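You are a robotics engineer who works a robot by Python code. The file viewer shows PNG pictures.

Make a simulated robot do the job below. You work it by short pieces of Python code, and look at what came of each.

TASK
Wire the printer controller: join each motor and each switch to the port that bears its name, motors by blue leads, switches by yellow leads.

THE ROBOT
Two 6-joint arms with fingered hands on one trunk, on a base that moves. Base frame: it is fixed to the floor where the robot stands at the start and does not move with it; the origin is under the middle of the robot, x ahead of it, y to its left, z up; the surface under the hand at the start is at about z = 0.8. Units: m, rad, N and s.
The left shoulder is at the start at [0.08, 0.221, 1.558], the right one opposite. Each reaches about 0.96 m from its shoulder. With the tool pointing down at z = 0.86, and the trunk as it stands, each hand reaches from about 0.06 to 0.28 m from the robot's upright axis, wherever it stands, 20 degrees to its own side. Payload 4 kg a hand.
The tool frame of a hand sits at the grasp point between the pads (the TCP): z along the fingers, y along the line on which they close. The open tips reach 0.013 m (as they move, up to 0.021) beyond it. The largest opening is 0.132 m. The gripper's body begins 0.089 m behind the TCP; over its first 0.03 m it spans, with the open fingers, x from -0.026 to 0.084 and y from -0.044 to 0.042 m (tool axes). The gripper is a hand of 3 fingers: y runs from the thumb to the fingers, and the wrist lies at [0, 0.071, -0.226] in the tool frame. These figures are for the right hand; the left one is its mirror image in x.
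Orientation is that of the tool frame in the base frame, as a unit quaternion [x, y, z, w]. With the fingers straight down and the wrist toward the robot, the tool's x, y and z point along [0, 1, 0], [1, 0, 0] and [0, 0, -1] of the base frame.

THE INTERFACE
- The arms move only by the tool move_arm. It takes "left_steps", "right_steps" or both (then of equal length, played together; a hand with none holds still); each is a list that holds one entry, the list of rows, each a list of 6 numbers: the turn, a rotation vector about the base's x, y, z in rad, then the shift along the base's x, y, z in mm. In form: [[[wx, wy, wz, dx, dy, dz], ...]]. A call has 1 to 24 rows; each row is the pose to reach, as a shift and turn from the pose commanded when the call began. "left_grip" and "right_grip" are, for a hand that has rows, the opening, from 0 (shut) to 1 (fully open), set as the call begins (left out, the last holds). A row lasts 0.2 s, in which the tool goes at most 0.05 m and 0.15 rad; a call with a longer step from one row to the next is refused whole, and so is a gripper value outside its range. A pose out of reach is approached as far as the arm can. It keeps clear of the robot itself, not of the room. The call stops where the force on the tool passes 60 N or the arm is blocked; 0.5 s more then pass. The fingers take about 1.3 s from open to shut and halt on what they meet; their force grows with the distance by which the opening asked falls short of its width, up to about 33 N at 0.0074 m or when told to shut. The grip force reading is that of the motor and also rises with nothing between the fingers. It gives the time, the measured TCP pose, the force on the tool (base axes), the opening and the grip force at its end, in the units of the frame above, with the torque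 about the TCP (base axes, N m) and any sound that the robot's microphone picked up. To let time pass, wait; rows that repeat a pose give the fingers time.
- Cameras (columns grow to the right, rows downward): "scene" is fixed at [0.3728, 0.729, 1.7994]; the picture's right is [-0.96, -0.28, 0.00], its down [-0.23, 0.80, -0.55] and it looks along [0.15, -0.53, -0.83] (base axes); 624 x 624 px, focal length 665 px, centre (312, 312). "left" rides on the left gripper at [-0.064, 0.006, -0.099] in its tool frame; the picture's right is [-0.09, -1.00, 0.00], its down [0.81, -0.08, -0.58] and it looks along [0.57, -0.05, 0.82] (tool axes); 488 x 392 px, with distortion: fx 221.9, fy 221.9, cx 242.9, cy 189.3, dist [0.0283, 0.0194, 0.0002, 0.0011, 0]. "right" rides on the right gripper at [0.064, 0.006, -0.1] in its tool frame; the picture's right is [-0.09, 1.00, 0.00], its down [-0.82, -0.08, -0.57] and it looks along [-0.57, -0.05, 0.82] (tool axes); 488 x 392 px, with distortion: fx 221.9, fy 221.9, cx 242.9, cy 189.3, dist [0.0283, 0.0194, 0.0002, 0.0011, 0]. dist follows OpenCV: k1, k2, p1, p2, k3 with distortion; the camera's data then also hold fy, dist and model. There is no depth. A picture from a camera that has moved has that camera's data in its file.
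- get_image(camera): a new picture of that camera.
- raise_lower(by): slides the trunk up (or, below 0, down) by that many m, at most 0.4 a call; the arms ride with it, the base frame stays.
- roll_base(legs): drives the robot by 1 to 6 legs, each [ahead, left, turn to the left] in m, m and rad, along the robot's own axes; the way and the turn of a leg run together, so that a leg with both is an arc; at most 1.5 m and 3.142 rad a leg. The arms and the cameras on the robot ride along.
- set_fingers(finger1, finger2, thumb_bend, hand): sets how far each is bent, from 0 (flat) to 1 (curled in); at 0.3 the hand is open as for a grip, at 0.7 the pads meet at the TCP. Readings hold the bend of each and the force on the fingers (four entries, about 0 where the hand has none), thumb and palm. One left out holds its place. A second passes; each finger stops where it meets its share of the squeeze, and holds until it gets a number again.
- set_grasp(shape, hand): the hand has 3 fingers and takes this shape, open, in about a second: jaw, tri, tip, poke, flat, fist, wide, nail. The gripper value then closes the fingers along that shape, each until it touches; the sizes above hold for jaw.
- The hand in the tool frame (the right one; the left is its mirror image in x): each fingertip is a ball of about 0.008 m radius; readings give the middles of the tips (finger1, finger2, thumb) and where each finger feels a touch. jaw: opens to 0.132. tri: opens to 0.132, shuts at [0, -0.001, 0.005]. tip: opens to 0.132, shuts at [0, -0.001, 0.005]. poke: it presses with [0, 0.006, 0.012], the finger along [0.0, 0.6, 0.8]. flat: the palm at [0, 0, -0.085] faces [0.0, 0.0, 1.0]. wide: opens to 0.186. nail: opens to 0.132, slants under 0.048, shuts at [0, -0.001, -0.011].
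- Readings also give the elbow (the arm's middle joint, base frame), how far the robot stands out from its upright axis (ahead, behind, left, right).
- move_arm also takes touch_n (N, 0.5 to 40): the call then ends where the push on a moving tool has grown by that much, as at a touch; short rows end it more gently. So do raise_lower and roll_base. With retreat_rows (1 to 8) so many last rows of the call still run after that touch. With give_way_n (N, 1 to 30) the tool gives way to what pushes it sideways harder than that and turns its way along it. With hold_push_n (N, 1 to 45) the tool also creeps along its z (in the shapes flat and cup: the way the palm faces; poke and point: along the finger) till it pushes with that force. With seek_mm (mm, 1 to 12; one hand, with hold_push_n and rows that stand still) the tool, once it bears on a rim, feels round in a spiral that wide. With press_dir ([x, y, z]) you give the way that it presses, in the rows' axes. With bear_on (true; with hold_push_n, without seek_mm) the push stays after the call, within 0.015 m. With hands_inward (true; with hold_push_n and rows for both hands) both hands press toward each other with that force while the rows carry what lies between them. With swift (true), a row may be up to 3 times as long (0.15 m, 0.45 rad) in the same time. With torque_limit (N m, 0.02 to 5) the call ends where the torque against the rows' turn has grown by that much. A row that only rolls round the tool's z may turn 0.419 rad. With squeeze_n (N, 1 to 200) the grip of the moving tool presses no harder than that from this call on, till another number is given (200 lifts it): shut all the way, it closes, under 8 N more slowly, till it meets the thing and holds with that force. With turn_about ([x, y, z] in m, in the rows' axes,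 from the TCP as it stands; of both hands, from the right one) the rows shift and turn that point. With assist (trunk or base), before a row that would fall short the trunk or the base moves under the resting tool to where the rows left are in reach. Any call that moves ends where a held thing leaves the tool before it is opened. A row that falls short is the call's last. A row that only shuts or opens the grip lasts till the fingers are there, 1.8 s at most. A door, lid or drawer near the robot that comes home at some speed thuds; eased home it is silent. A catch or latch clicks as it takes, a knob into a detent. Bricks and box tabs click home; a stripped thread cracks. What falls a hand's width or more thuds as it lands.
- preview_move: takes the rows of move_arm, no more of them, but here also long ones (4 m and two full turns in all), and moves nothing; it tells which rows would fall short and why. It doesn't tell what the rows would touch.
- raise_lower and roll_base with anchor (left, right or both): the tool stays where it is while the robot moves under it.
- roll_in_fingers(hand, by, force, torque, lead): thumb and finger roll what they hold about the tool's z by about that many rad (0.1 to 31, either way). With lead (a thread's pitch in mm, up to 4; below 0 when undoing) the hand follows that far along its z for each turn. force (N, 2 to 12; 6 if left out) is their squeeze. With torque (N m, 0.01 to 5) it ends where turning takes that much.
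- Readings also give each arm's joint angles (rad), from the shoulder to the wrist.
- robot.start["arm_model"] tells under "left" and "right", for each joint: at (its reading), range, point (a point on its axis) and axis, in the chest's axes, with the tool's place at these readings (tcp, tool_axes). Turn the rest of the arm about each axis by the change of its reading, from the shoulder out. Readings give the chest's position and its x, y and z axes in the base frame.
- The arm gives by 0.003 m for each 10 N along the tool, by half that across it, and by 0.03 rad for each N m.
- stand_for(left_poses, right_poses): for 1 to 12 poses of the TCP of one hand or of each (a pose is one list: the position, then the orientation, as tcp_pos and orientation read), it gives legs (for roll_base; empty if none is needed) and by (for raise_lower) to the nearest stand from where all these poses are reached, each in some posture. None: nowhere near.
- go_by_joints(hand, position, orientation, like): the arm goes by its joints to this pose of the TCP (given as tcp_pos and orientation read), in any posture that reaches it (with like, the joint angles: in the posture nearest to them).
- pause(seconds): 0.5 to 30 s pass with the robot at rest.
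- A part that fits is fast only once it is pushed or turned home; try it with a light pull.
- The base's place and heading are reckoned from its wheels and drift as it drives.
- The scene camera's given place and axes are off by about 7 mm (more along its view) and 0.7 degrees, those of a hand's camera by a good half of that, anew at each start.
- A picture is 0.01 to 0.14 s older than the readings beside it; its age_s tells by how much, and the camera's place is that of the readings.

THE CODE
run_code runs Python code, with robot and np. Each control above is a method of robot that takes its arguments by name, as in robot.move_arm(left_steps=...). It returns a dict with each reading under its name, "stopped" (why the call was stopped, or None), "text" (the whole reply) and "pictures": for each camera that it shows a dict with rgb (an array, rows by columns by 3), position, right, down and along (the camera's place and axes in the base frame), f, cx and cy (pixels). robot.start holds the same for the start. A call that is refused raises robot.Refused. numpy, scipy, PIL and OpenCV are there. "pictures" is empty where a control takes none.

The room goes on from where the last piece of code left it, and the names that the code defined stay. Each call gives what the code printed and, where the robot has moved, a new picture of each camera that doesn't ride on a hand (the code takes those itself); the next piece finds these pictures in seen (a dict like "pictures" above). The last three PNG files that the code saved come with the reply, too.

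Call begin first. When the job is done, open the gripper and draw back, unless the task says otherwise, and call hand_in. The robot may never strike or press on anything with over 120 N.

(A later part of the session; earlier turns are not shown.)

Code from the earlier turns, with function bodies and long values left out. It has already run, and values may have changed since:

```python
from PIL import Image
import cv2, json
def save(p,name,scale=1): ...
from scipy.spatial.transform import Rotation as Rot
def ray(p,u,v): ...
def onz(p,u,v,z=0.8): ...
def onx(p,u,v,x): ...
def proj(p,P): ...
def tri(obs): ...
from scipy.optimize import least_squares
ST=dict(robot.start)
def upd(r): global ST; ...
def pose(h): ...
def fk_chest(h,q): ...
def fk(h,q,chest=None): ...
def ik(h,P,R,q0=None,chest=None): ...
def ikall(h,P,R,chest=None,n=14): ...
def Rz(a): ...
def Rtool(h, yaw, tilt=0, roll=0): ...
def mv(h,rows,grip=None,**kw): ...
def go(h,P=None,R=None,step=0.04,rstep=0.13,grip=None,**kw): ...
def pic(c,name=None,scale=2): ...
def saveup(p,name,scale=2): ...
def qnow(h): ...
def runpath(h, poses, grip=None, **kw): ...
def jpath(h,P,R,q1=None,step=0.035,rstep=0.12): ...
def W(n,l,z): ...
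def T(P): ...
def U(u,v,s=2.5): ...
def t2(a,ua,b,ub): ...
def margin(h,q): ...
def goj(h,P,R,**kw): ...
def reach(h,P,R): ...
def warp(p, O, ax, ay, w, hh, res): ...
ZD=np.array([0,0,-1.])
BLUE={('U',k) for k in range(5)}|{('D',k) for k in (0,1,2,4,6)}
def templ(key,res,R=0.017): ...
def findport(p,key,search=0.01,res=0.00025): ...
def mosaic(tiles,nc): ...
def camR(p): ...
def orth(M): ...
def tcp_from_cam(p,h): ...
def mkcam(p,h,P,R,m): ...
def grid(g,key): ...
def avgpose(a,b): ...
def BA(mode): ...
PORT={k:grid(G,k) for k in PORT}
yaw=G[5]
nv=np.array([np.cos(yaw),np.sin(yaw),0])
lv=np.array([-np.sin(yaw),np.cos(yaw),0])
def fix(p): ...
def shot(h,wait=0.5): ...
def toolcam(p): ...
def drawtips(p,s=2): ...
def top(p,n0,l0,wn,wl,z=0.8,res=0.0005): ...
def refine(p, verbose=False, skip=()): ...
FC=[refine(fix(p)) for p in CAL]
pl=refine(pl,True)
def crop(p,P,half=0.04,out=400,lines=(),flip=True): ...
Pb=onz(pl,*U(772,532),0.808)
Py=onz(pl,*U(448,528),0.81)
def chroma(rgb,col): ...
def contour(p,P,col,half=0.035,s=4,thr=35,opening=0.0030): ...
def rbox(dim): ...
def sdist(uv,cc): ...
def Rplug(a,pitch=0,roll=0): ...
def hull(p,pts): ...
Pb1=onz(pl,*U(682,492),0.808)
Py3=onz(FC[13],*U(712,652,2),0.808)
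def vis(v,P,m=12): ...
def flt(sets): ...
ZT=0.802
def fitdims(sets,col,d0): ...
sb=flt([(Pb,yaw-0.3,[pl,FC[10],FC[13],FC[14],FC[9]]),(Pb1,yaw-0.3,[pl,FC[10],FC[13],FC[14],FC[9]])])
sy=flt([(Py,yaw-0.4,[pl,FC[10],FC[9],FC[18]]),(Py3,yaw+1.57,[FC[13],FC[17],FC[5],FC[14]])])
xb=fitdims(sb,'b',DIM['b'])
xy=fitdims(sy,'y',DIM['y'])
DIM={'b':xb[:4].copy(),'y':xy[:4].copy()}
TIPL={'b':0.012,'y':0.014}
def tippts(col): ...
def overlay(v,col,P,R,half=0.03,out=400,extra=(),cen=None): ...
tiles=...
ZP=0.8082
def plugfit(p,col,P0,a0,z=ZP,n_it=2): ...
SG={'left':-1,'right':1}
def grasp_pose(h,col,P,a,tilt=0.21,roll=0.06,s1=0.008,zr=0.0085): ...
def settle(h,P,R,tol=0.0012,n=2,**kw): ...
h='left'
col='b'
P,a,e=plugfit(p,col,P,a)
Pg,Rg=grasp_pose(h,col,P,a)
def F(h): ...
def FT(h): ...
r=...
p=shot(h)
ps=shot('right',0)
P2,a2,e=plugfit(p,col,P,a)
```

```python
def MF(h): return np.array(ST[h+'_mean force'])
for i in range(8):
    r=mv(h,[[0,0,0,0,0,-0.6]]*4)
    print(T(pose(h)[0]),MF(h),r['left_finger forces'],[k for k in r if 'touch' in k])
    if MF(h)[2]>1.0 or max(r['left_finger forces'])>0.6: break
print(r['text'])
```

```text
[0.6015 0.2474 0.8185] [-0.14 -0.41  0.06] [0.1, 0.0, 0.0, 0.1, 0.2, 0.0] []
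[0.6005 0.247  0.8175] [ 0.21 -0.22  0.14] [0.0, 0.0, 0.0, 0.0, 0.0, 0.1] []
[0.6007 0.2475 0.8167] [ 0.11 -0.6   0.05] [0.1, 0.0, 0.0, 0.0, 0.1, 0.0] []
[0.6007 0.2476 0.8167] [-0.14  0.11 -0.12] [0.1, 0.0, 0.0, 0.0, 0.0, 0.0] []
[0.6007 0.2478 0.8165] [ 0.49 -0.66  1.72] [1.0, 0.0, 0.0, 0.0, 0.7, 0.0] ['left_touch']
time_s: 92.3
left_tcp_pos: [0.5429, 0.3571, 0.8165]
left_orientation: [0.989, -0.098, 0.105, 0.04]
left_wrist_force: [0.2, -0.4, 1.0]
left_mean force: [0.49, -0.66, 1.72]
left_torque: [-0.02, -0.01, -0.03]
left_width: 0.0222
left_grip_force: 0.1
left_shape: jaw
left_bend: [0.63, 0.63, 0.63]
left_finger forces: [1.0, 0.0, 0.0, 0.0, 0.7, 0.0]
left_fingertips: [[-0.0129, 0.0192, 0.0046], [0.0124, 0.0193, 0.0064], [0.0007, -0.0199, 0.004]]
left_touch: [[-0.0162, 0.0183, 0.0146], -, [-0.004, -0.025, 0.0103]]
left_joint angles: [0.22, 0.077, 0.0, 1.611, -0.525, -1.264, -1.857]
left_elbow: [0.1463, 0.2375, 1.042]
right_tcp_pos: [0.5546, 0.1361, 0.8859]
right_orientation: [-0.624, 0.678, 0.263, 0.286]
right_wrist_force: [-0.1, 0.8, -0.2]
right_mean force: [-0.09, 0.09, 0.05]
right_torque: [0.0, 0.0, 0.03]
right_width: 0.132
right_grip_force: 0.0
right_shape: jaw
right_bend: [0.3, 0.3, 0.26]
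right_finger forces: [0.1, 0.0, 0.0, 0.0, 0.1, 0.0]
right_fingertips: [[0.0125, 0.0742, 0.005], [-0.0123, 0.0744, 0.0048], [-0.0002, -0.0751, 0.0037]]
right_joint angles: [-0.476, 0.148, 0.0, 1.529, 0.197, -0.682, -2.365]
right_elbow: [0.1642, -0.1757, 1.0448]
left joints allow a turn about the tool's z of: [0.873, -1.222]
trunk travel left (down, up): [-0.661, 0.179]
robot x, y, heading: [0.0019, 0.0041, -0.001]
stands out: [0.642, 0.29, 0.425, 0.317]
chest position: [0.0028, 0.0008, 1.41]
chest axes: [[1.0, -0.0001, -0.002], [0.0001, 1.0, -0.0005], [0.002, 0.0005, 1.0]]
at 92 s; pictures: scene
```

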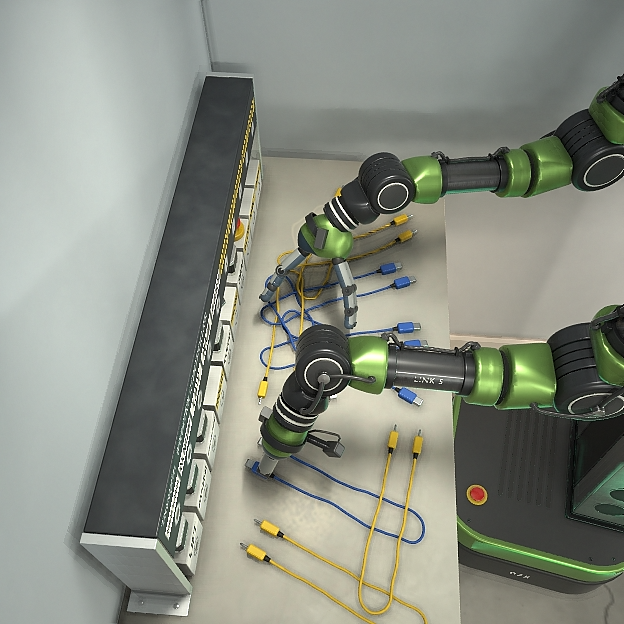

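```python
def hs(h): print(h,'tcp',T(pose(h)[0]),'w',ST[h+'_width'],'ff',ST[h+'_finger forces'],'F',T(np.array(ST.get(h+'_mean force',ST[h+'_wrist_force']))),'tips',ST[h+'_fingertips'],'bend',ST[h+'_bend'],'touch',LAST.get(h+'_touch'), 'sound',[ (k,v) for k,v in LAST.items() if 'sound' in k or 'hear' in k])
def upd(r):
    global ST,LAST
    LAST=r
    for k,v in r.items():
        if k not in('pictures',): ST[k]=v
    for l in r['text'].split('\n'):
        if any(w in l.lower() for w in('sound','click','thud','heard','crack')): print('>>>',l)
    return r
r=mv(h,[[0,0,0,0,0,0.7]]*3); hs(h)
pa=shot(h)
r=mv(h,[[0]*6]*6,grip=0,squeeze_n=15); hs(h)
pb=shot(h); hs(h)
r=mv(h,[[0,0,0,0,0,2*i] for i in range(1,11)]+[[0,0,0,0,0,20]]*2); hs(h)
pc=shot(h); ps=shot('right',0)
Pa_,Ra_=pa['tcp']
Pin=Ra_.T@(P2-Pa_); Rin=Ra_.T@Rplug(a); print(Pin)
Pc_,Rc_=pc['tcp']
Image.fromarray(mosaic([overlay(toolcam(x),col,Pin,Rin,out=600,half=0.035) for x in(pa,pb,pc)]+[overlay(ps,col,Pc_+Rc_@Pin,Rc_@Rin,out=600,half=0.05)],2)).save('a.png')
```

```text
left tcp [0.6002 0.2487 0.816 ] w 0.0235 ff [0.3, 0.1, 0.1, 0.0, 0.4, 0.1] F [ 0.2469 -0.2513  0.79  ] tips [[-0.0121, 0.0206, 0.0049], [0.0124, 0.0193, 0.0064], [-0.0005, -0.0209, 0.004]] bend [0.63, 0.63, 0.63] touch None sound []
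left tcp [0.6002 0.2485 0.8183] w 0.0109 ff [5.2, 8.7, 0.0, 0.0, 13.2, 0.0] F [-0.0806 -0.2594  1.32  ] tips [[-0.0116, 0.0116, 0.0043], [0.0116, 0.0133, 0.0059], [-0.0005, -0.0147, 0.0026]] bend [0.68, 0.67, 0.66] touch [[-0.0097, 0.0076, 0.0067], [0.0102, 0.0075, 0.0079], [0.0012, -0.0077, 0.0041]] sound []
left tcp [0.6002 0.2485 0.8183] w 0.011 ff [5.5, 8.7, 0.0, 0.1, 13.5, 0.1] F [-0.2284 -0.4448  2.44  ] tips [[-0.0116, 0.0116, 0.0043], [0.0116, 0.0133, 0.0059], [-0.0005, -0.0147, 0.0026]] bend [0.69, 0.67, 0.66] touch [[-0.0103, 0.0077, 0.0061], [0.0106, 0.0074, 0.0086], [0.0011, -0.0079, 0.0041]] sound []
left tcp [0.6013 0.248  0.8377] w 0.0076 ff [3.7, 8.2, 0.1, 0.0, 9.3, 0.0] F [ 0.0197 -0.5843 -0.37  ] tips [[-0.0127, 0.0078, 0.0052], [0.0123, 0.0107, 0.0065], [-0.0003, -0.0095, 0.0015]] bend [0.71, 0.68, 0.68] touch [[-0.007, 0.0065, 0.0121], [0.0076, 0.0086, 0.0144], [0.0022, -0.0046, 0.0083]] sound []
[0.0063 0.0011 0.01  ]
at 98 s; pictures: scene, a.png
```

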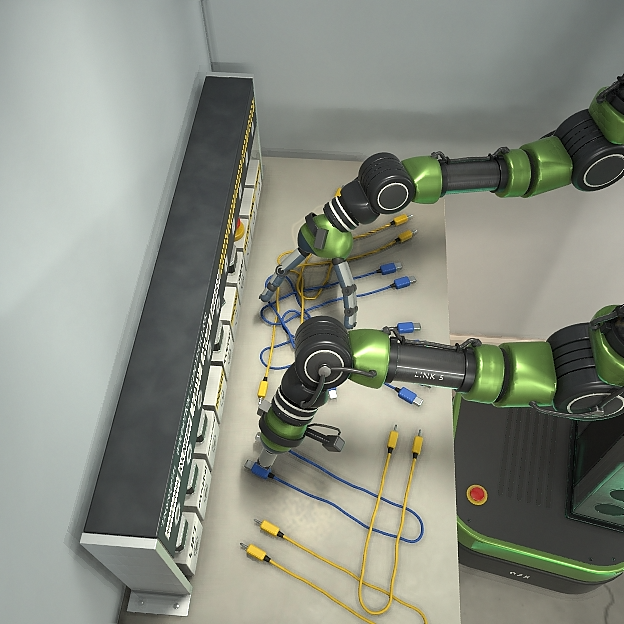

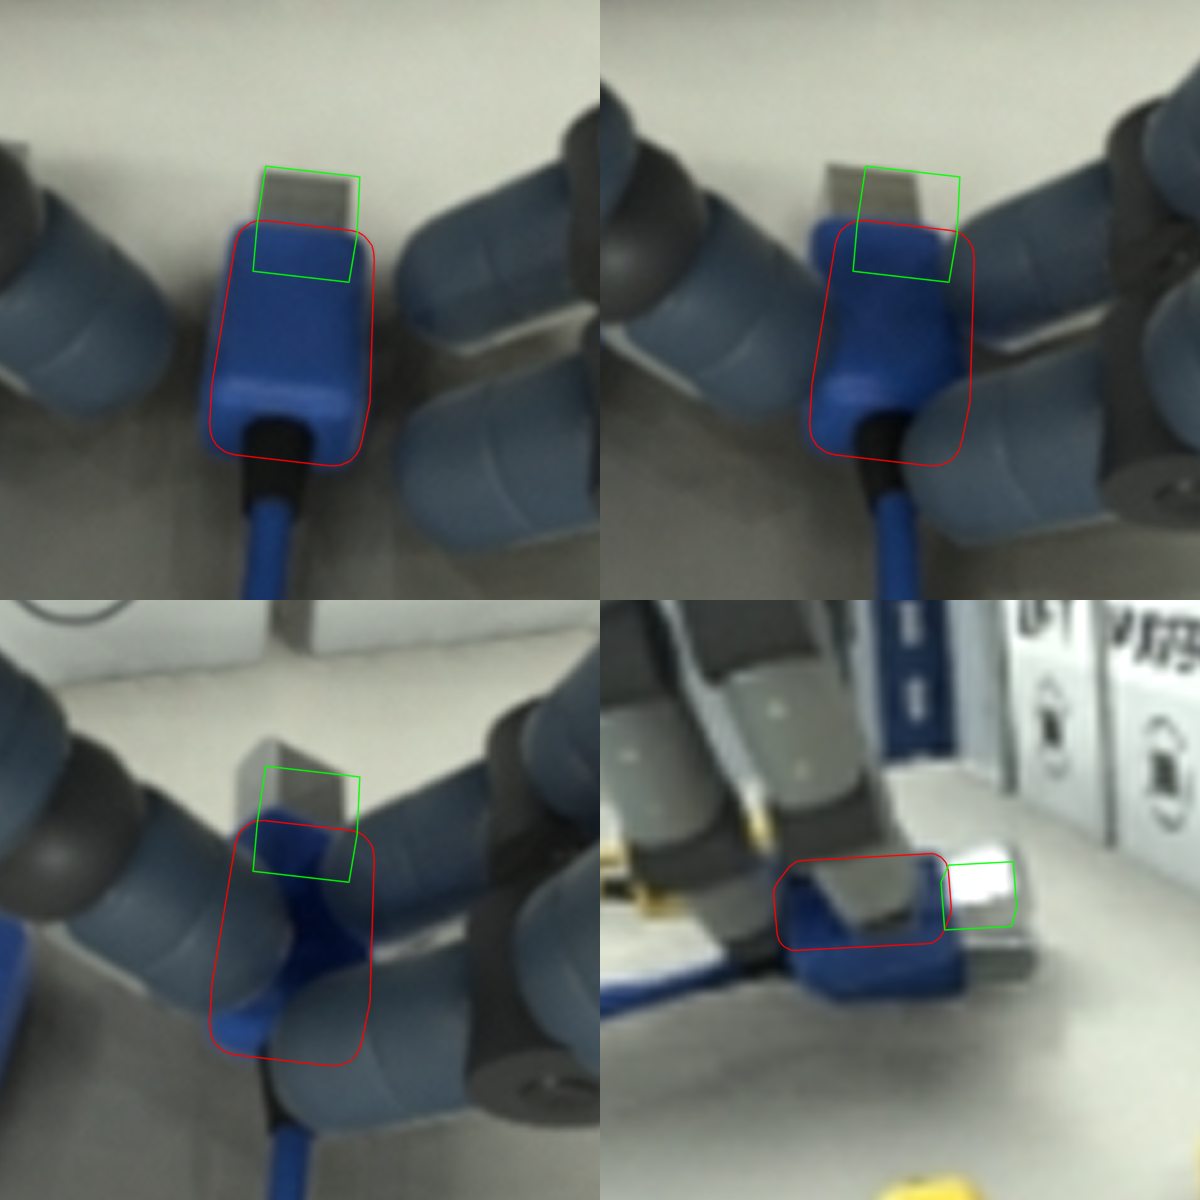

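```python
r=mv(h,[[0,0,0,0,0,-2*i] for i in range(1,7)]+[[0,0,0,0,0,-12]]*2); hs(h)
for i in range(6):
    r=mv(h,[[0,0,0,0,0,-1.0]]*4); 
    if MF(h)[2]>0.8: break
hs(h)
r=mv(h,[[0]*6]*5,grip=0.023/0.132); hs(h)
r=mv(h,[[0,0,0,0,0,5*i] for i in range(1,7)])
p=shot(h); P,a,e=plugfit(p,col,P,a); print(T(P),np.degrees(a-yaw),e)
Image.fromarray(np.hstack([overlay(p,col,P,Rplug(a),out=784,half=0.04),drawtips(p)])).save('a.png')
```

```text
left tcp [0.5999 0.2461 0.8245] w 0.0076 ff [3.8, 8.6, 0.1, 0.0, 9.6, 0.0] F [-0.1817 -0.0973  0.15  ] tips [[-0.0114, 0.007, 0.0048], [0.0123, 0.0107, 0.0065], [0.0006, -0.0087, 0.0004]] bend [0.71, 0.68, 0.68] touch [[-0.0072, 0.0052, 0.0113], [0.008, 0.0089, 0.0142], [0.0014, -0.005, 0.0069]] sound []
left tcp [0.5999 0.2463 0.8244] w 0.0076 ff [4.5, 8.3, 0.0, 0.0, 10.0, 0.0] F [ 0.4701 -0.2027  2.48  ] tips [[-0.0114, 0.007, 0.0048], [0.0123, 0.0107, 0.0065], [0.0006, -0.0087, 0.0004]] bend [0.71, 0.68, 0.68] touch [[-0.0074, 0.0057, 0.0124], [0.0085, 0.0096, 0.0137], [0.0025, -0.0047, 0.0074]] sound []
left tcp [0.6015 0.2483 0.8238] w 0.0216 ff [0.0, 0.1, 0.0, 0.0, 0.0, 0.1] F [ 0.0074 -0.2255  0.53  ] tips [[-0.012, 0.0192, 0.0048], [0.0124, 0.0199, 0.0055], [0.0, -0.0219, 0.0047]] bend [0.63, 0.63, 0.64] touch None sound []
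[0.6114 0.2431 0.8082] -20.092365321444824 0.33677038109016166
at 105 s; pictures: scene, a.png
```

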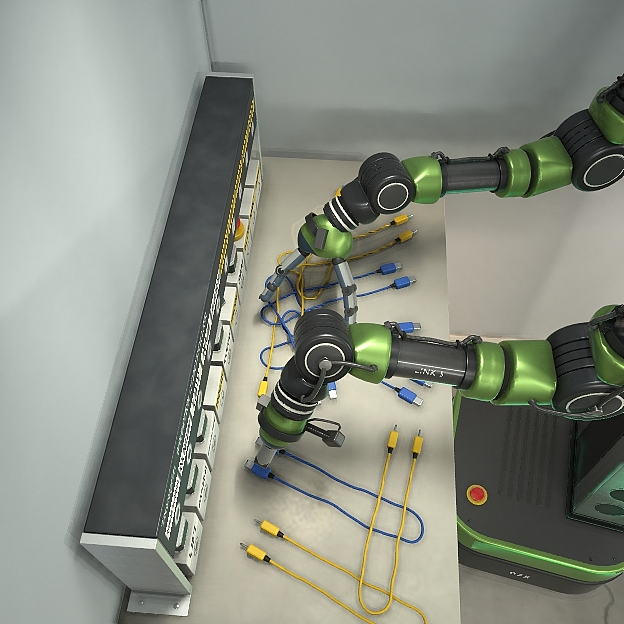

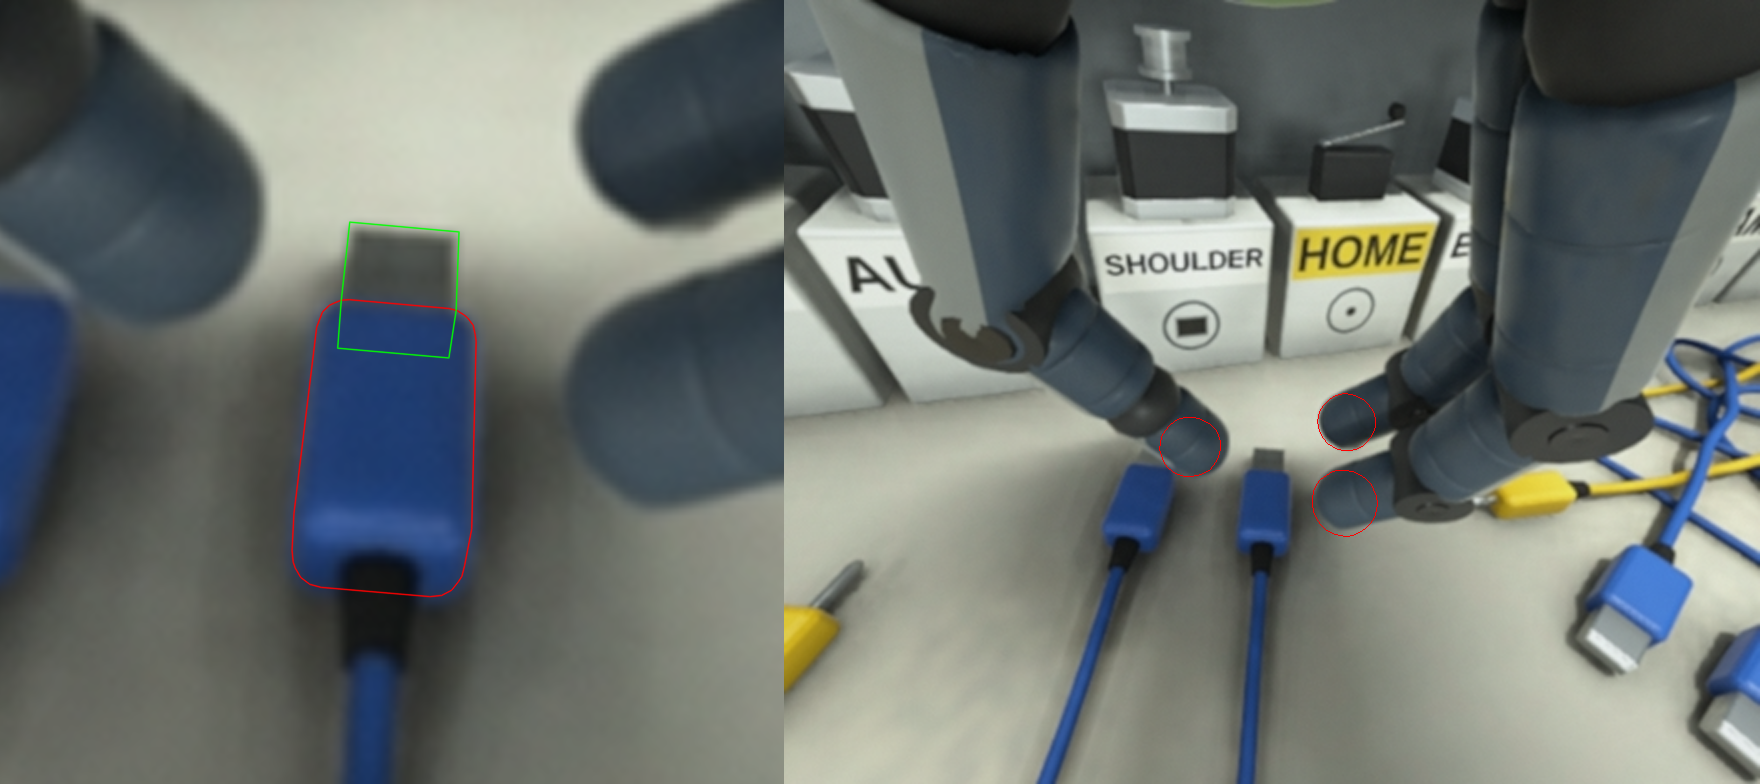

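```python
r=go('left',W(0.58,0.22,0.92))
r=go('right',W(0.54,0.04,0.91),Rtool('right',yaw+1.45,0.9))
r=goj('left',W(0.55,0.115,0.925),Rtool('left',yaw-1.69,0.0))
tiles=[]
for sh in['jaw','nail']:
    upd(robot.set_grasp(shape=sh,hand='left'))
    for w_ in[0.024,0.014]:
        r=mv('left',[[0]*6]*6,grip=w_/0.132); hs('left')
        ps=shot('right'); Pl,Rl=pose('left')
        im=warp(ps,Pl+Rl@[0.012,0,-0.015],-Rl[:,1],Rl[:,2],900,500,0.00015)
        for t in ST['left_fingertips']:
            cv2.circle(im,(int(450-t[1]/0.00015),int(250+(t[2]+0.015)/0.00015)),int(0.008/0.00015),(255,0,0),1)
        tiles.append(im)
Image.fromarray(mosaic(tiles,2)).save('a.png'); saveup(ps,'b.png')
```

```text
Traceback (most recent call last):
  File "code26", line 4, in <module>
    r=goj('left',W(0.55,0.115,0.925),Rtool('left',yaw-1.69,0.0))
  File "code9", line 7, in goj
    path,q1=jpath(h,P,R); return runpath(h,path,**kw)
            ~~~~~^^^^^^^
  File "code5", line 16, in jpath
    assert e<5e-3,('ik',e,q1)
           ^^^^^^
AssertionError: ('ik', np.float64(0.04282159004036465), array([-0.042 ,  0.0145,  0.    ,  2.0042, -0.1039, -1.3236, -3.002 ]))
at 107 s; pictures: scene
```

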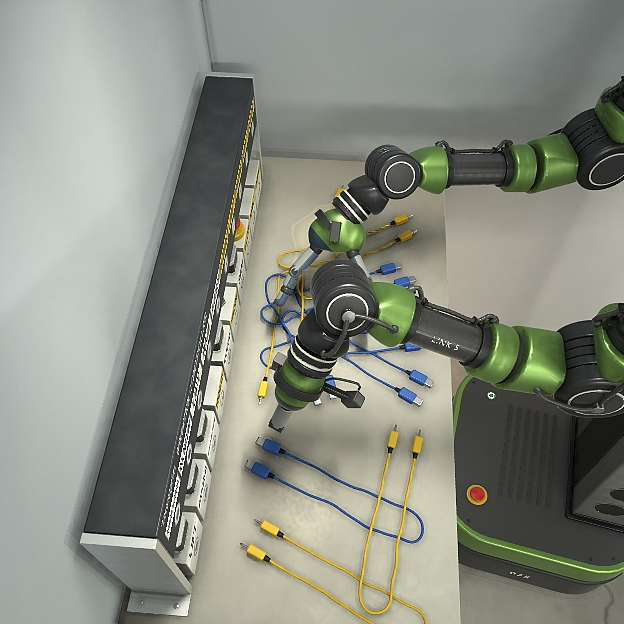

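```python
r=goj('left',W(0.55,0.12,0.925),Rtool('left',yaw-1.5,0.0))
tiles=[]
for sh in['jaw','nail']:
    upd(robot.set_grasp(shape=sh,hand='left'))
    for w_ in[0.024,0.014]:
        r=mv('left',[[0]*6]*6,grip=w_/0.132); hs('left')
        ps=shot('right'); Pl,Rl=pose('left')
        im=warp(ps,Pl+Rl@[0.012,0,-0.015],-Rl[:,1],Rl[:,2],900,500,0.00015)
        for t in ST['left_fingertips']:
            cv2.circle(im,(int(450-t[1]/0.00015),int(250+(t[2]+0.015)/0.00015)),int(0.008/0.00015),(255,0,0),1)
        tiles.append(im)
Image.fromarray(mosaic(tiles,2)).save('a.png'); saveup(ps,'b.png')
```

```text
left tcp [0.5484 0.12   0.9264] w 0.0238 ff [0.0, 0.0, 0.1, 0.0, 0.1, 0.0] F [-0.0422  0.1507  0.11  ] tips [[-0.012, 0.0202, 0.0051], [0.0118, 0.02, 0.005], [0.0003, -0.0217, 0.0038]] bend [0.63, 0.63, 0.63] touch None sound []
left tcp [0.5484 0.12   0.9264] w 0.0132 ff [0.0, 0.0, 0.0, 0.0, 0.0, 0.1] F [ 0.1628 -0.0009  0.06  ] tips [[-0.0127, 0.0153, 0.0045], [0.0114, 0.015, 0.0049], [-0.0004, -0.0154, 0.0039]] bend [0.66, 0.66, 0.66] touch None sound []
left tcp [0.5484 0.12   0.9264] w 0.0238 ff [0.0, 0.0, 0.0, 0.0, 0.0, 0.1] F [-0.0804  0.0053  0.01  ] tips [[-0.0121, 0.02, -0.0102], [0.0123, 0.0197, -0.0118], [0.0004, -0.0209, -0.0129]] bend [0.69, 0.69, 0.48] touch None sound []
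left tcp [0.5484 0.12   0.9264] w 0.0145 ff [0.0, 0.0, 0.0, 0.0, 0.0, 0.0] F [ 0.2012 -0.1712 -0.06  ] tips [[-0.0122, 0.0154, -0.0109], [0.0123, 0.0146, -0.0113], [0.0006, -0.0161, -0.0118]] bend [0.71, 0.71, 0.52] touch None sound []
at 124 s; pictures: scene, a.png, b.png
```

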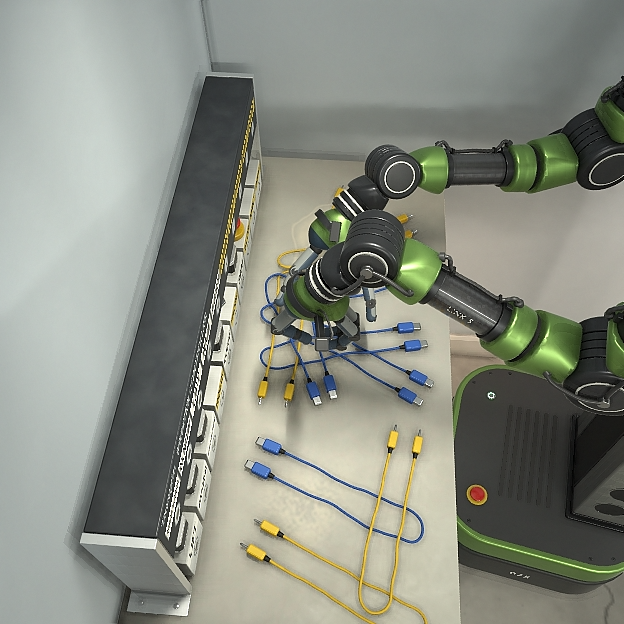

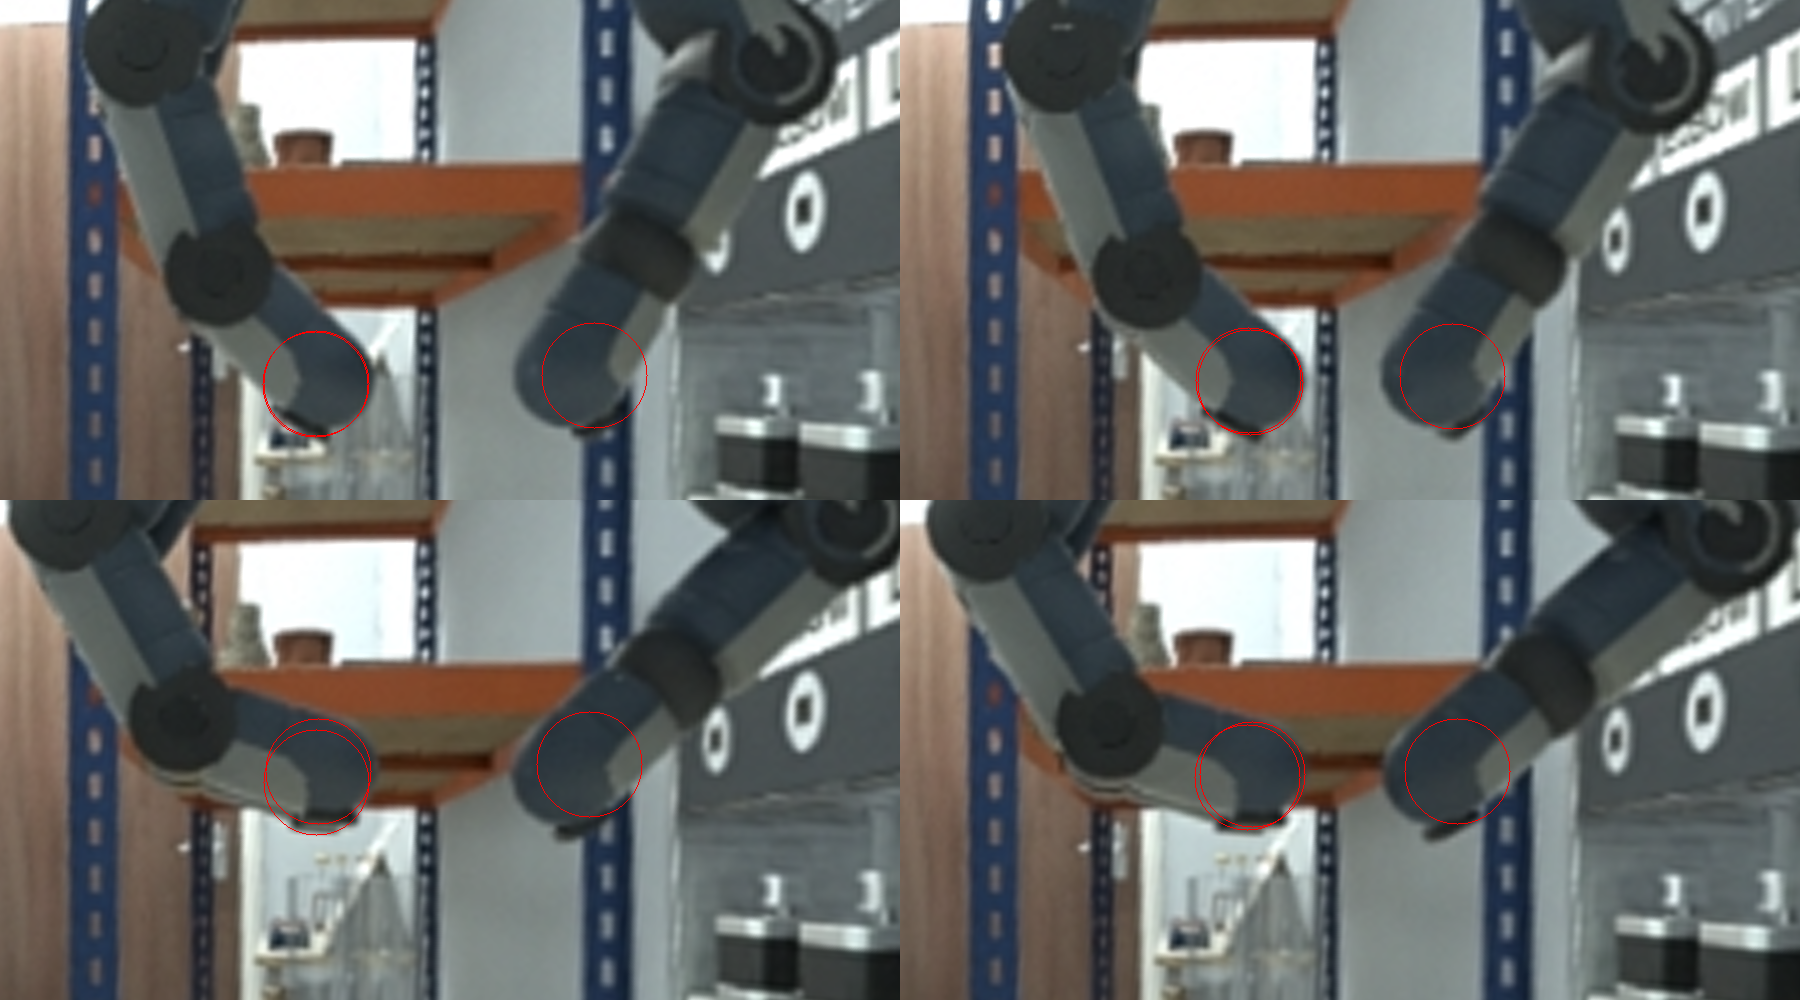

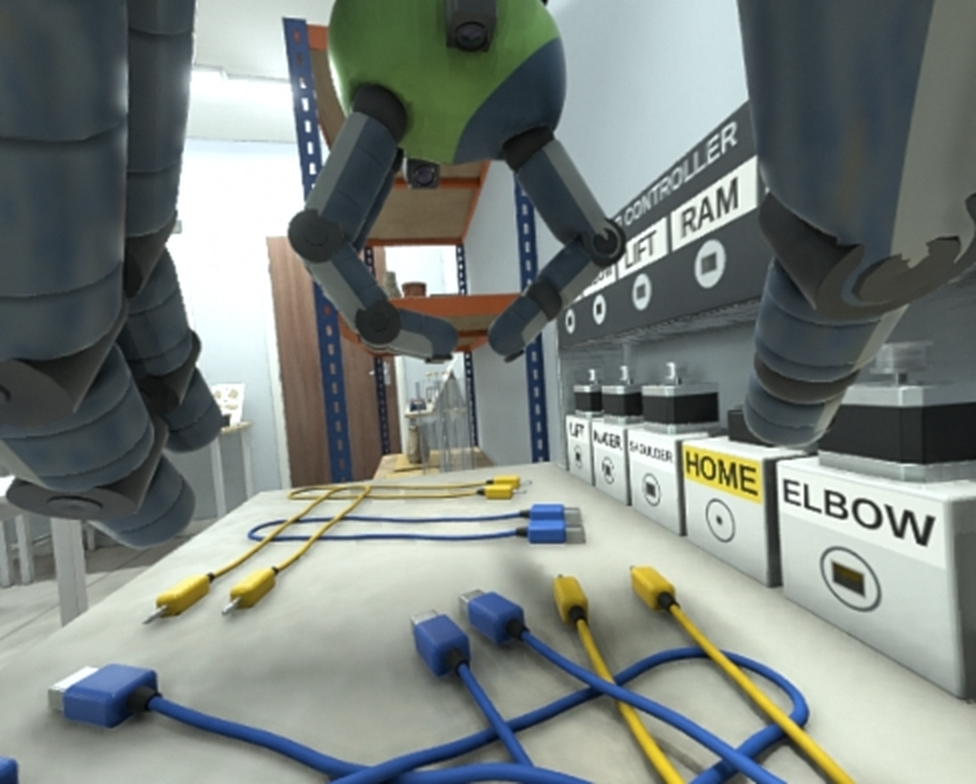

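```python
upd(robot.set_grasp(shape='jaw',hand='left'))
r=mv('left',[[0]*6]*6,grip=0.023/0.132)
r=go('left',W(0.56,0.2,0.925))
r=go('right',W(0.57,0.05,0.885),Rtool('right',yaw+1.3,0.8))
def contour_thr(col): return 45 if col=='b' else 35
_contour=contour
def contour(p,P,col,**kw):
    kw.setdefault('thr',contour_thr(col)); return _contour(p,P,col,**kw)
def hover(h,col,P,a,tilt=0.175,roll=0.05,s1=0.008,joint=True):
    Pg,Rg=grasp_pose(h,col,P,a,tilt,roll,s1)
    r=settle(h,Pg+[0,0,0.02],Rg,n=1,grip=(DIM[col][1]+0.007)/0.132)
    p=shot(h,0); P,a,e=plugfit(p,col,P,a); print('plug',T(P),np.degrees(a-yaw),e)
    return P,a,p
def descend(h,col,P,a,tilt=0.175,roll=0.05,s1=0.008,press=1.5):
    Pg,Rg=grasp_pose(h,col,P,a,tilt,roll,s1)
    r=go(h,Pg+[0,0,0.012],Rg,step=0.01)
    r=go(h,Pg+[0,0,0.002],Rg,step=0.003)
    for i in range(12):
        ff=ST[h+'_finger forces']
        if sum(ff)>press+0.3: break
        r=mv(h,[[0,0,0,0,0,-0.6]]*2)
    print('down: z-err',round((pose(h)[0][2]-Pg[2])*1000,1),ST[h+'_finger forces'],LAST.get(h+'_touch'))
def lift(h,dz,step=2):
    n=int(np.ceil(dz/step)); return mv(h,[[0,0,0,0,0,dz*i/n] for i in range(1,n+1)])
Pg,Rg=grasp_pose(h,col,P,a,0.175,0.05)
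r=goj('left',Pg+[0,0,0.08],Rg)
P,a,p=hover(h,col,P,a)
descend(h,col,P,a,press=2)
pa=shot(h); P2,a2,e=plugfit(pa,col,P,a); Pa_,Ra_=pa['tcp']; Pin=Ra_.T@(P2-Pa_); Rin=Ra_.T@Rplug(a2); print(Pin,np.degrees(a2-a))
r=mv(h,[[0]*6]*8,grip=0,squeeze_n=6); hs(h)
pb=shot(h); hs(h)
lift(h,15); hs(h)
pc=shot(h,1.5); hs(h); ps=shot('right',0)
Pc_,Rc_=pc['tcp']
Image.fromarray(mosaic([overlay(toolcam(x),col,Pin,Rin,out=600,half=0.035) for x in(pa,pb,pc)]+[overlay(ps,col,Pc_+Rc_@Pin,Rc_@Rin,out=600,half=0.05)],2)).save('a.png')
```

```text
OFF left 0.0173 0.0 time_s: 129.0
left_tcp_pos: [0.5156, 0.2856, 0.9244]
left_orientation: [0.794, -0.608, -0.001, 0.002]
left_wrist_force: [0.4, 0.7, 0.4]
left_torque: [0.02, -0.02, 0.02]
left_width: 0.0225
left_grip_force: 0.1
left_shape: jaw
left_bend: [0.63, 0.63, 0.63]
left_finger forces: [0.0, 0.1, 0.0, 0.1, 0.0,
plug [0.612  0.2432 0.8082] -19.95536058541283 0.2714343185758423
down: z-err -0.2 [0.1, 0.0, 0.0, 0.0, 2.2, 0.0] [None, None, [-0.0047, -0.0217, 0.0153]]
[ 0.0035 -0.0012  0.0093] 0.12566263513805404
left tcp [0.6054 0.2451 0.8163] w 0.0136 ff [3.6, 2.8, 0.0, 0.0, 5.5, 0.0] F [0.0937 0.0634 2.03  ] tips [[-0.0112, 0.0153, 0.005], [0.0124, 0.015, 0.0045], [0.0003, -0.0161, 0.0039]] bend [0.66, 0.66, 0.66] touch [[-0.0112, 0.0095, 0.0088], [0.0115, 0.0083, 0.0048], [-0.0001, -0.0092, 0.005]] sound []
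left tcp [0.6054 0.2451 0.8163] w 0.0136 ff [3.4, 2.9, 0.1, 0.0, 5.6, 0.0] F [-0.1574 -0.4992  1.71  ] tips [[-0.0112, 0.0153, 0.005], [0.0124, 0.015, 0.0045], [0.0003, -0.0161, 0.0039]] bend [0.66, 0.66, 0.66] touch [[-0.0116, 0.0098, 0.0071], [0.0115, 0.0078, 0.0054], [-0.0006, -0.0104, 0.0046]] sound []
left tcp [0.6059 0.245  0.8314] w 0.0135 ff [2.0, 2.9, 0.1, 0.0, 4.9, 0.1] F [-0.1574 -0.4992  1.71  ] tips [[-0.0112, 0.0153, 0.005], [0.0124, 0.015, 0.0045], [0.0003, -0.0161, 0.0039]] bend [0.66, 0.66, 0.66] touch [[-0.0098, 0.0073, 0.0051], [0.0122, 0.0086, 0.0046], [0.0, -0.0092, 0.0043]] sound []
left tcp [0.606  0.2449 0.8314] w 0.0135 ff [2.0, 2.8, 0.1, 0.0, 4.9, 0.0] F [-0.2288  0.1867 -0.04  ] tips [[-0.0112, 0.0153, 0.005], [0.0124, 0.015, 0.0045], [0.0003, -0.0161, 0.0039]] bend [0.66, 0.66, 0.66] touch [[-0.0103, 0.0075, 0.0048], [0.0118, 0.008, 0.005], [0.0003, -0.0093, 0.0044]] sound []
at 145 s; pictures: scene, a.png
```

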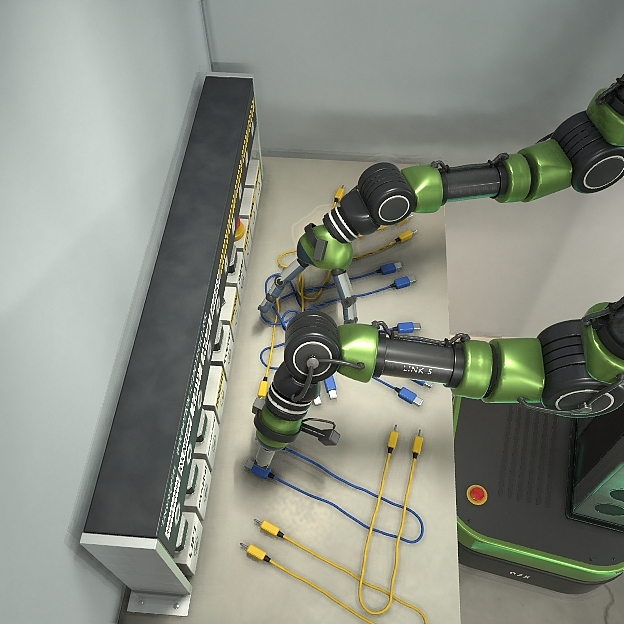

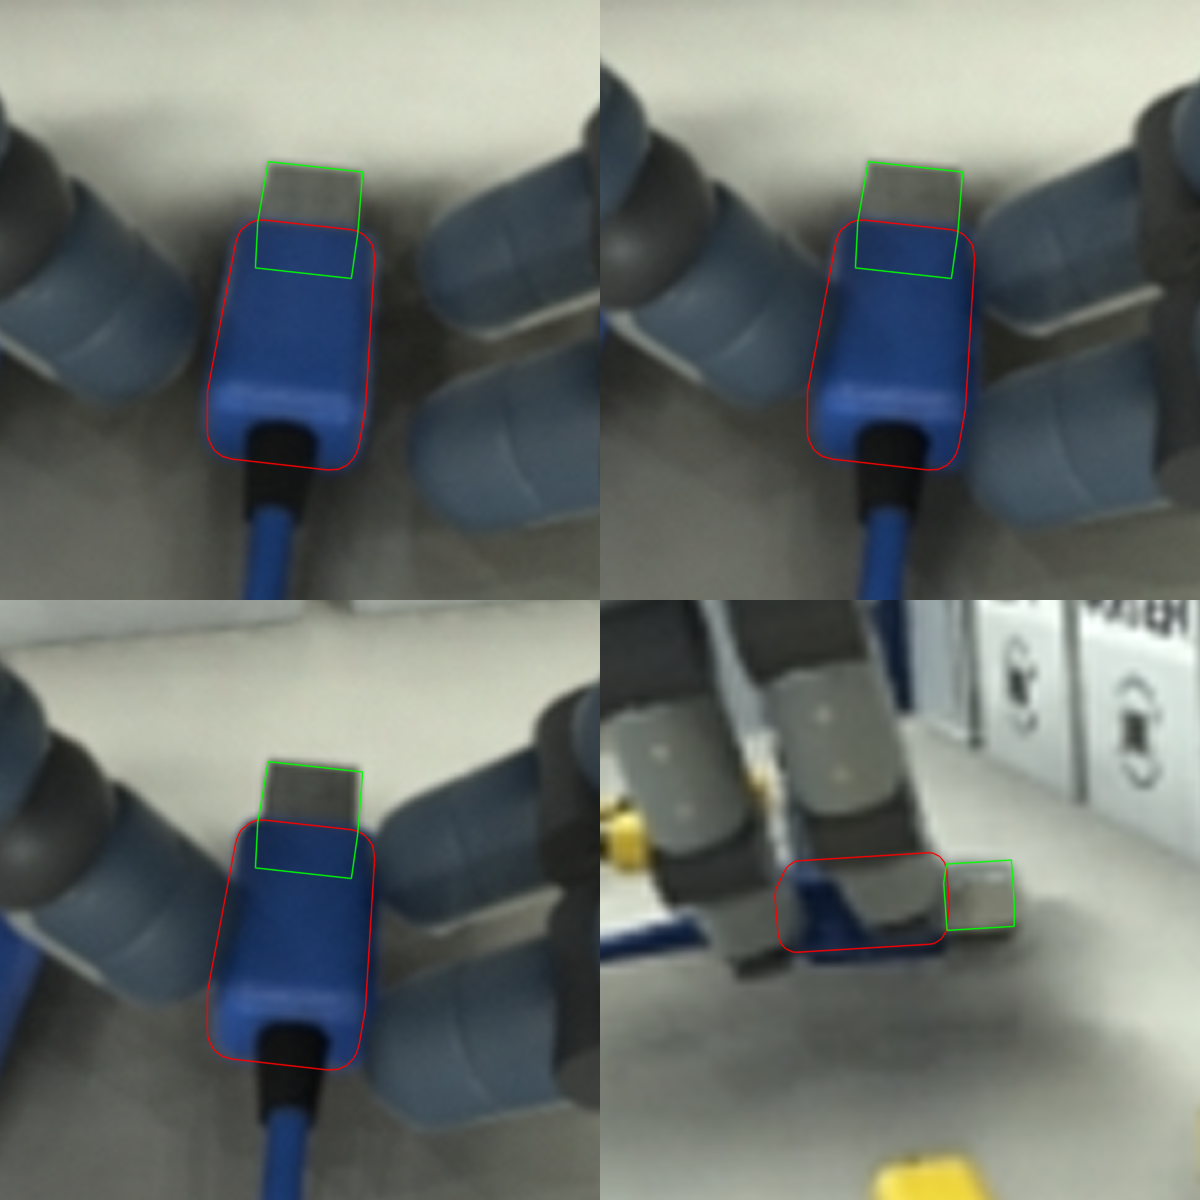

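```python
def port_pose(key,col,Pin,Rin,gap,dl=0,dz=0):
    # TCP pose with the plug's tip 'gap' before the face
    Rp=Rz(yaw); C=PORT[key]-nv*(gap+TIPL[col]+0.014)+lv*dl+np.array([0,0,dz])
    R=Rp@Rin.T; return C-R@Pin,R
def plug_now(p,Pin,Rin):
    P,R=p['tcp']; return P+R@Pin,R@Rin
def tiperr(p,key,col,Pin,Rin):
    C,Rp=plug_now(p,Pin,Rin); tip=C+Rp[:,0]*(0.014+TIPL[col])
    return T(tip-PORT[key]),Rot.from_matrix(Rz(-yaw)@Rp).as_euler('ZYX',degrees=True)
def portline(key):
    if key in BLUE: pts=np.array([[-1,-1],[1,-1],[1,1],[-1,1],[-1,-1]])*[0.0065,0.0045]
    else: pts=0.0025*np.array([[np.cos(u),np.sin(u)] for u in np.linspace(0,6.283,20)])
    return (PORT[key]+pts[:,:1]*lv+pts[:,1:]*np.array([0,0,1.]),(255,255,0))
key=('D',2)
Pt,Rt=port_pose(key,col,Pin,Rin,0.025); r=go(h,Pt,Rt,step=0.015,rstep=0.08)
Pt,Rt=port_pose(key,col,Pin,Rin,0.010); r=settle(h,Pt,Rt,step=0.006)
p=refine(shot(h),True); print(tiperr(p,key,col,Pin,Rin)); hs(h)
ps=refine(shot('right',0),True)
C,Rp=plug_now(p,Pin,Rin)
Image.fromarray(np.hstack([overlay(v,col,C,Rp,out=800,half=0.04,extra=[portline(key)],cen=C+Rp[:,0]*0.015) for v in(p,ps)])).save('a.png')
```

```text
(array([-0.0108, -0.001 ,  0.0011]), array([-0.0704,  0.0215,  0.1335]))
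left tcp [0.6567 0.2502 0.8371] w 0.0131 ff [2.2, 1.9, 0.1, 0.0, 4.3, 0.0] F [-0.2792 -0.1804 -0.27  ] tips [[-0.0119, 0.0136, 0.0053], [0.0123, 0.0147, 0.0053], [0.0003, -0.0161, 0.0039]] bend [0.66, 0.66, 0.66] touch [[-0.0102, 0.0086, 0.005], [0.0104, 0.0084, 0.0056], [-0.0004, -0.0088, 0.0056]] sound []
refine [('U', 3), ('D', 4)] [-0.4183 -0.2754  0.4097  0.6212 -0.0365  0.0028] 0.04783139248269208
at 150 s; pictures: scene, a.png
```

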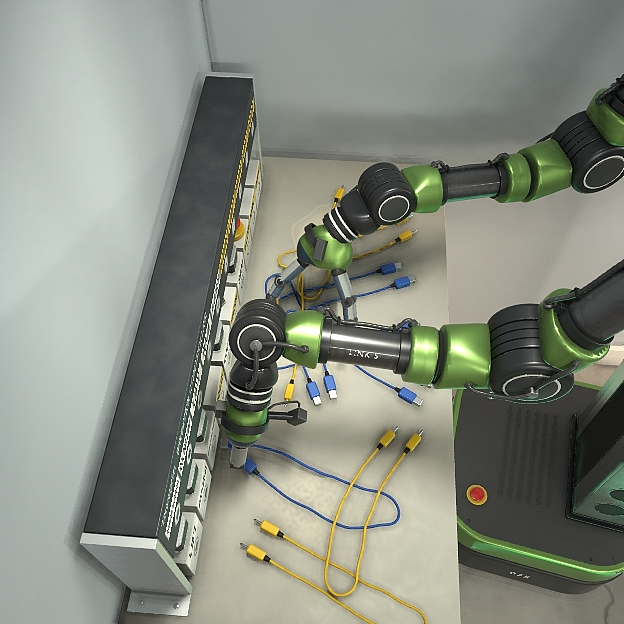

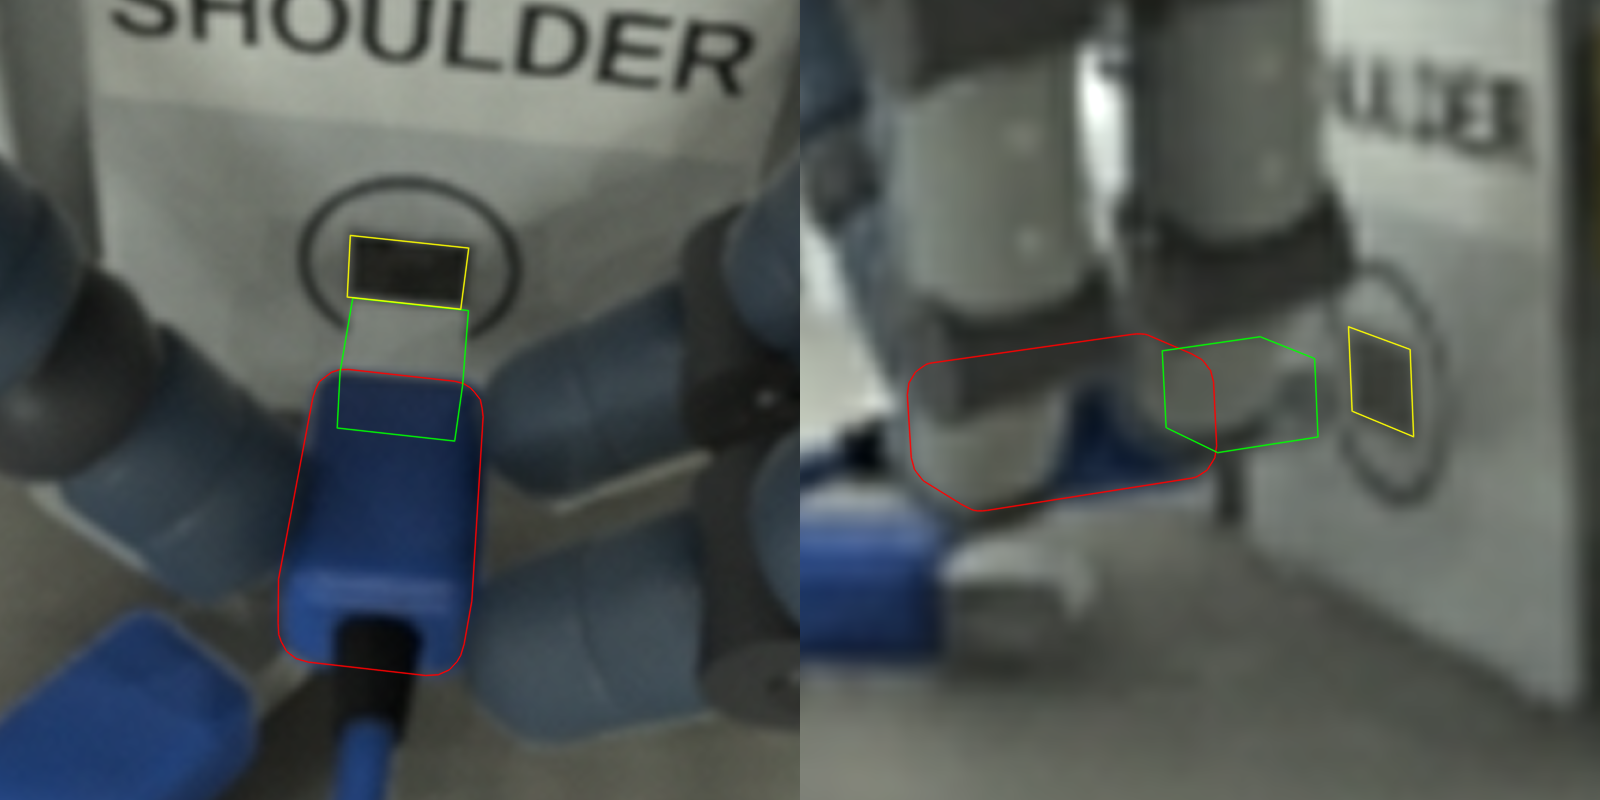

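```python
def findtop(p,key,search=0.004,res=0.0002,ycut=0.0035):
    O=PORT[key]; t=templ(key,res,0.0150); c0=(t.shape[0]-1)//2; k=c0+int(ycut/res); ns=int(search/res); n=t.shape[0]+2*ns
    im=warp(p,O,-lv,ZD,n,n,res); g=im[...,1].astype(np.float32)[:k+2*ns]
    m=cv2.matchTemplate(g,t[:k],cv2.TM_CCOEFF_NORMED); j,i=np.unravel_index(m.argmax(),m.shape)
    if not(0<i<m.shape[1]-1 and 0<j<m.shape[0]-1): return None,0
    di=0.5*(m[j,i-1]-m[j,i+1])/(m[j,i-1]-2*m[j,i]+m[j,i+1]); dj=0.5*(m[j-1,i]-m[j+1,i])/(m[j-1,i]-2*m[j,i]+m[j+1,i])
    return O-lv*(i+di-ns)*res+ZD*(j+dj-ns)*res,m.max()
def refine1(p,key):
    Q,s=findtop(p,key)
    if Q is None or s<0.6: print('port not found',s); return p
    d=PORT[key]-Q; v=Q-p['position']; v/=np.linalg.norm(v); d=d-v*(d@v)
    q=dict(p); q['position']=p['position']+d; q['tcp']=(p['tcp'][0]+d,p['tcp'][1]); q['score']=s; q['d']=d; return q
def tmove(h,dn=0,dl=0,dz=0,n=1,hold=2,**kw):
    d=W(dn,dl,dz); rows=[np.r_[0,0,0,d*i/n] for i in range(1,n+1)]+[np.r_[0,0,0,d]]*hold
    return mv(h,rows,**kw)
p=refine1(p,key); e,ang=tiperr(p,key,col,Pin,Rin); print(p['score'],T(p['d']),e,ang)
tmove(h,-e[0]*1000-6,-e[1]*1000,-e[2]*1000,n=2)
p=refine1(shot(h),key); e,ang=tiperr(p,key,col,Pin,Rin); print(p['score'],T(p['d']),e,ang)
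tmove(h,-e[0]*1000-2,-e[1]*1000,-e[2]*1000,n=2)
for i in range(8):
    tmove(h,1,hold=3); f=T(MF(h)); print(T(pose(h)[0]),f.round(1),ST[h+'_finger forces'])
    if np.linalg.norm(f)>2: break
p=shot(h); print(tiperr(p,key,col,Pin,Rin)); C,Rp=plug_now(p,Pin,Rin); ps=refine(shot('right',0),True)
Image.fromarray(np.hstack([overlay(v,col,C,Rp,out=800,half=0.04,extra=[portline(key)],cen=C+Rp[:,0]*0.015) for v in(p,ps)])).save('a.png')
```

```text
0.858226 [0.     0.0003 0.0001] [-0.0107 -0.0007  0.0012] [-0.0704  0.0215  0.1335]
0.7651999 [-0.0007 -0.     -0.0008] [-0.0066 -0.0006 -0.0004] [-0.0267 -0.0095  0.1873]
[0.6689 0.2509 0.8351] [-0.3  0.  -0. ] [2.0, 2.1, 0.1, 0.0, 4.1, 0.0]
[0.6692 0.2512 0.8344] [-1.2 -0.4  0.6] [2.0, 2.4, 0.1, 0.0, 4.0, 0.0]
[0.6702 0.2529 0.8352] [-2.2 -0.3  0.4] [3.1, 3.6, 0.1, 0.0, 5.9, 0.0]
(array([ 0.0023,  0.0012, -0.0003]), array([-0.1245, -0.0033,  0.1741]))
refine [('U', 3), ('D', 4)] [-0.427  -0.2967  0.4494  0.6052 -0.1198  0.0262] 0.04876927518631647
at 156 s; pictures: scene, a.png
```

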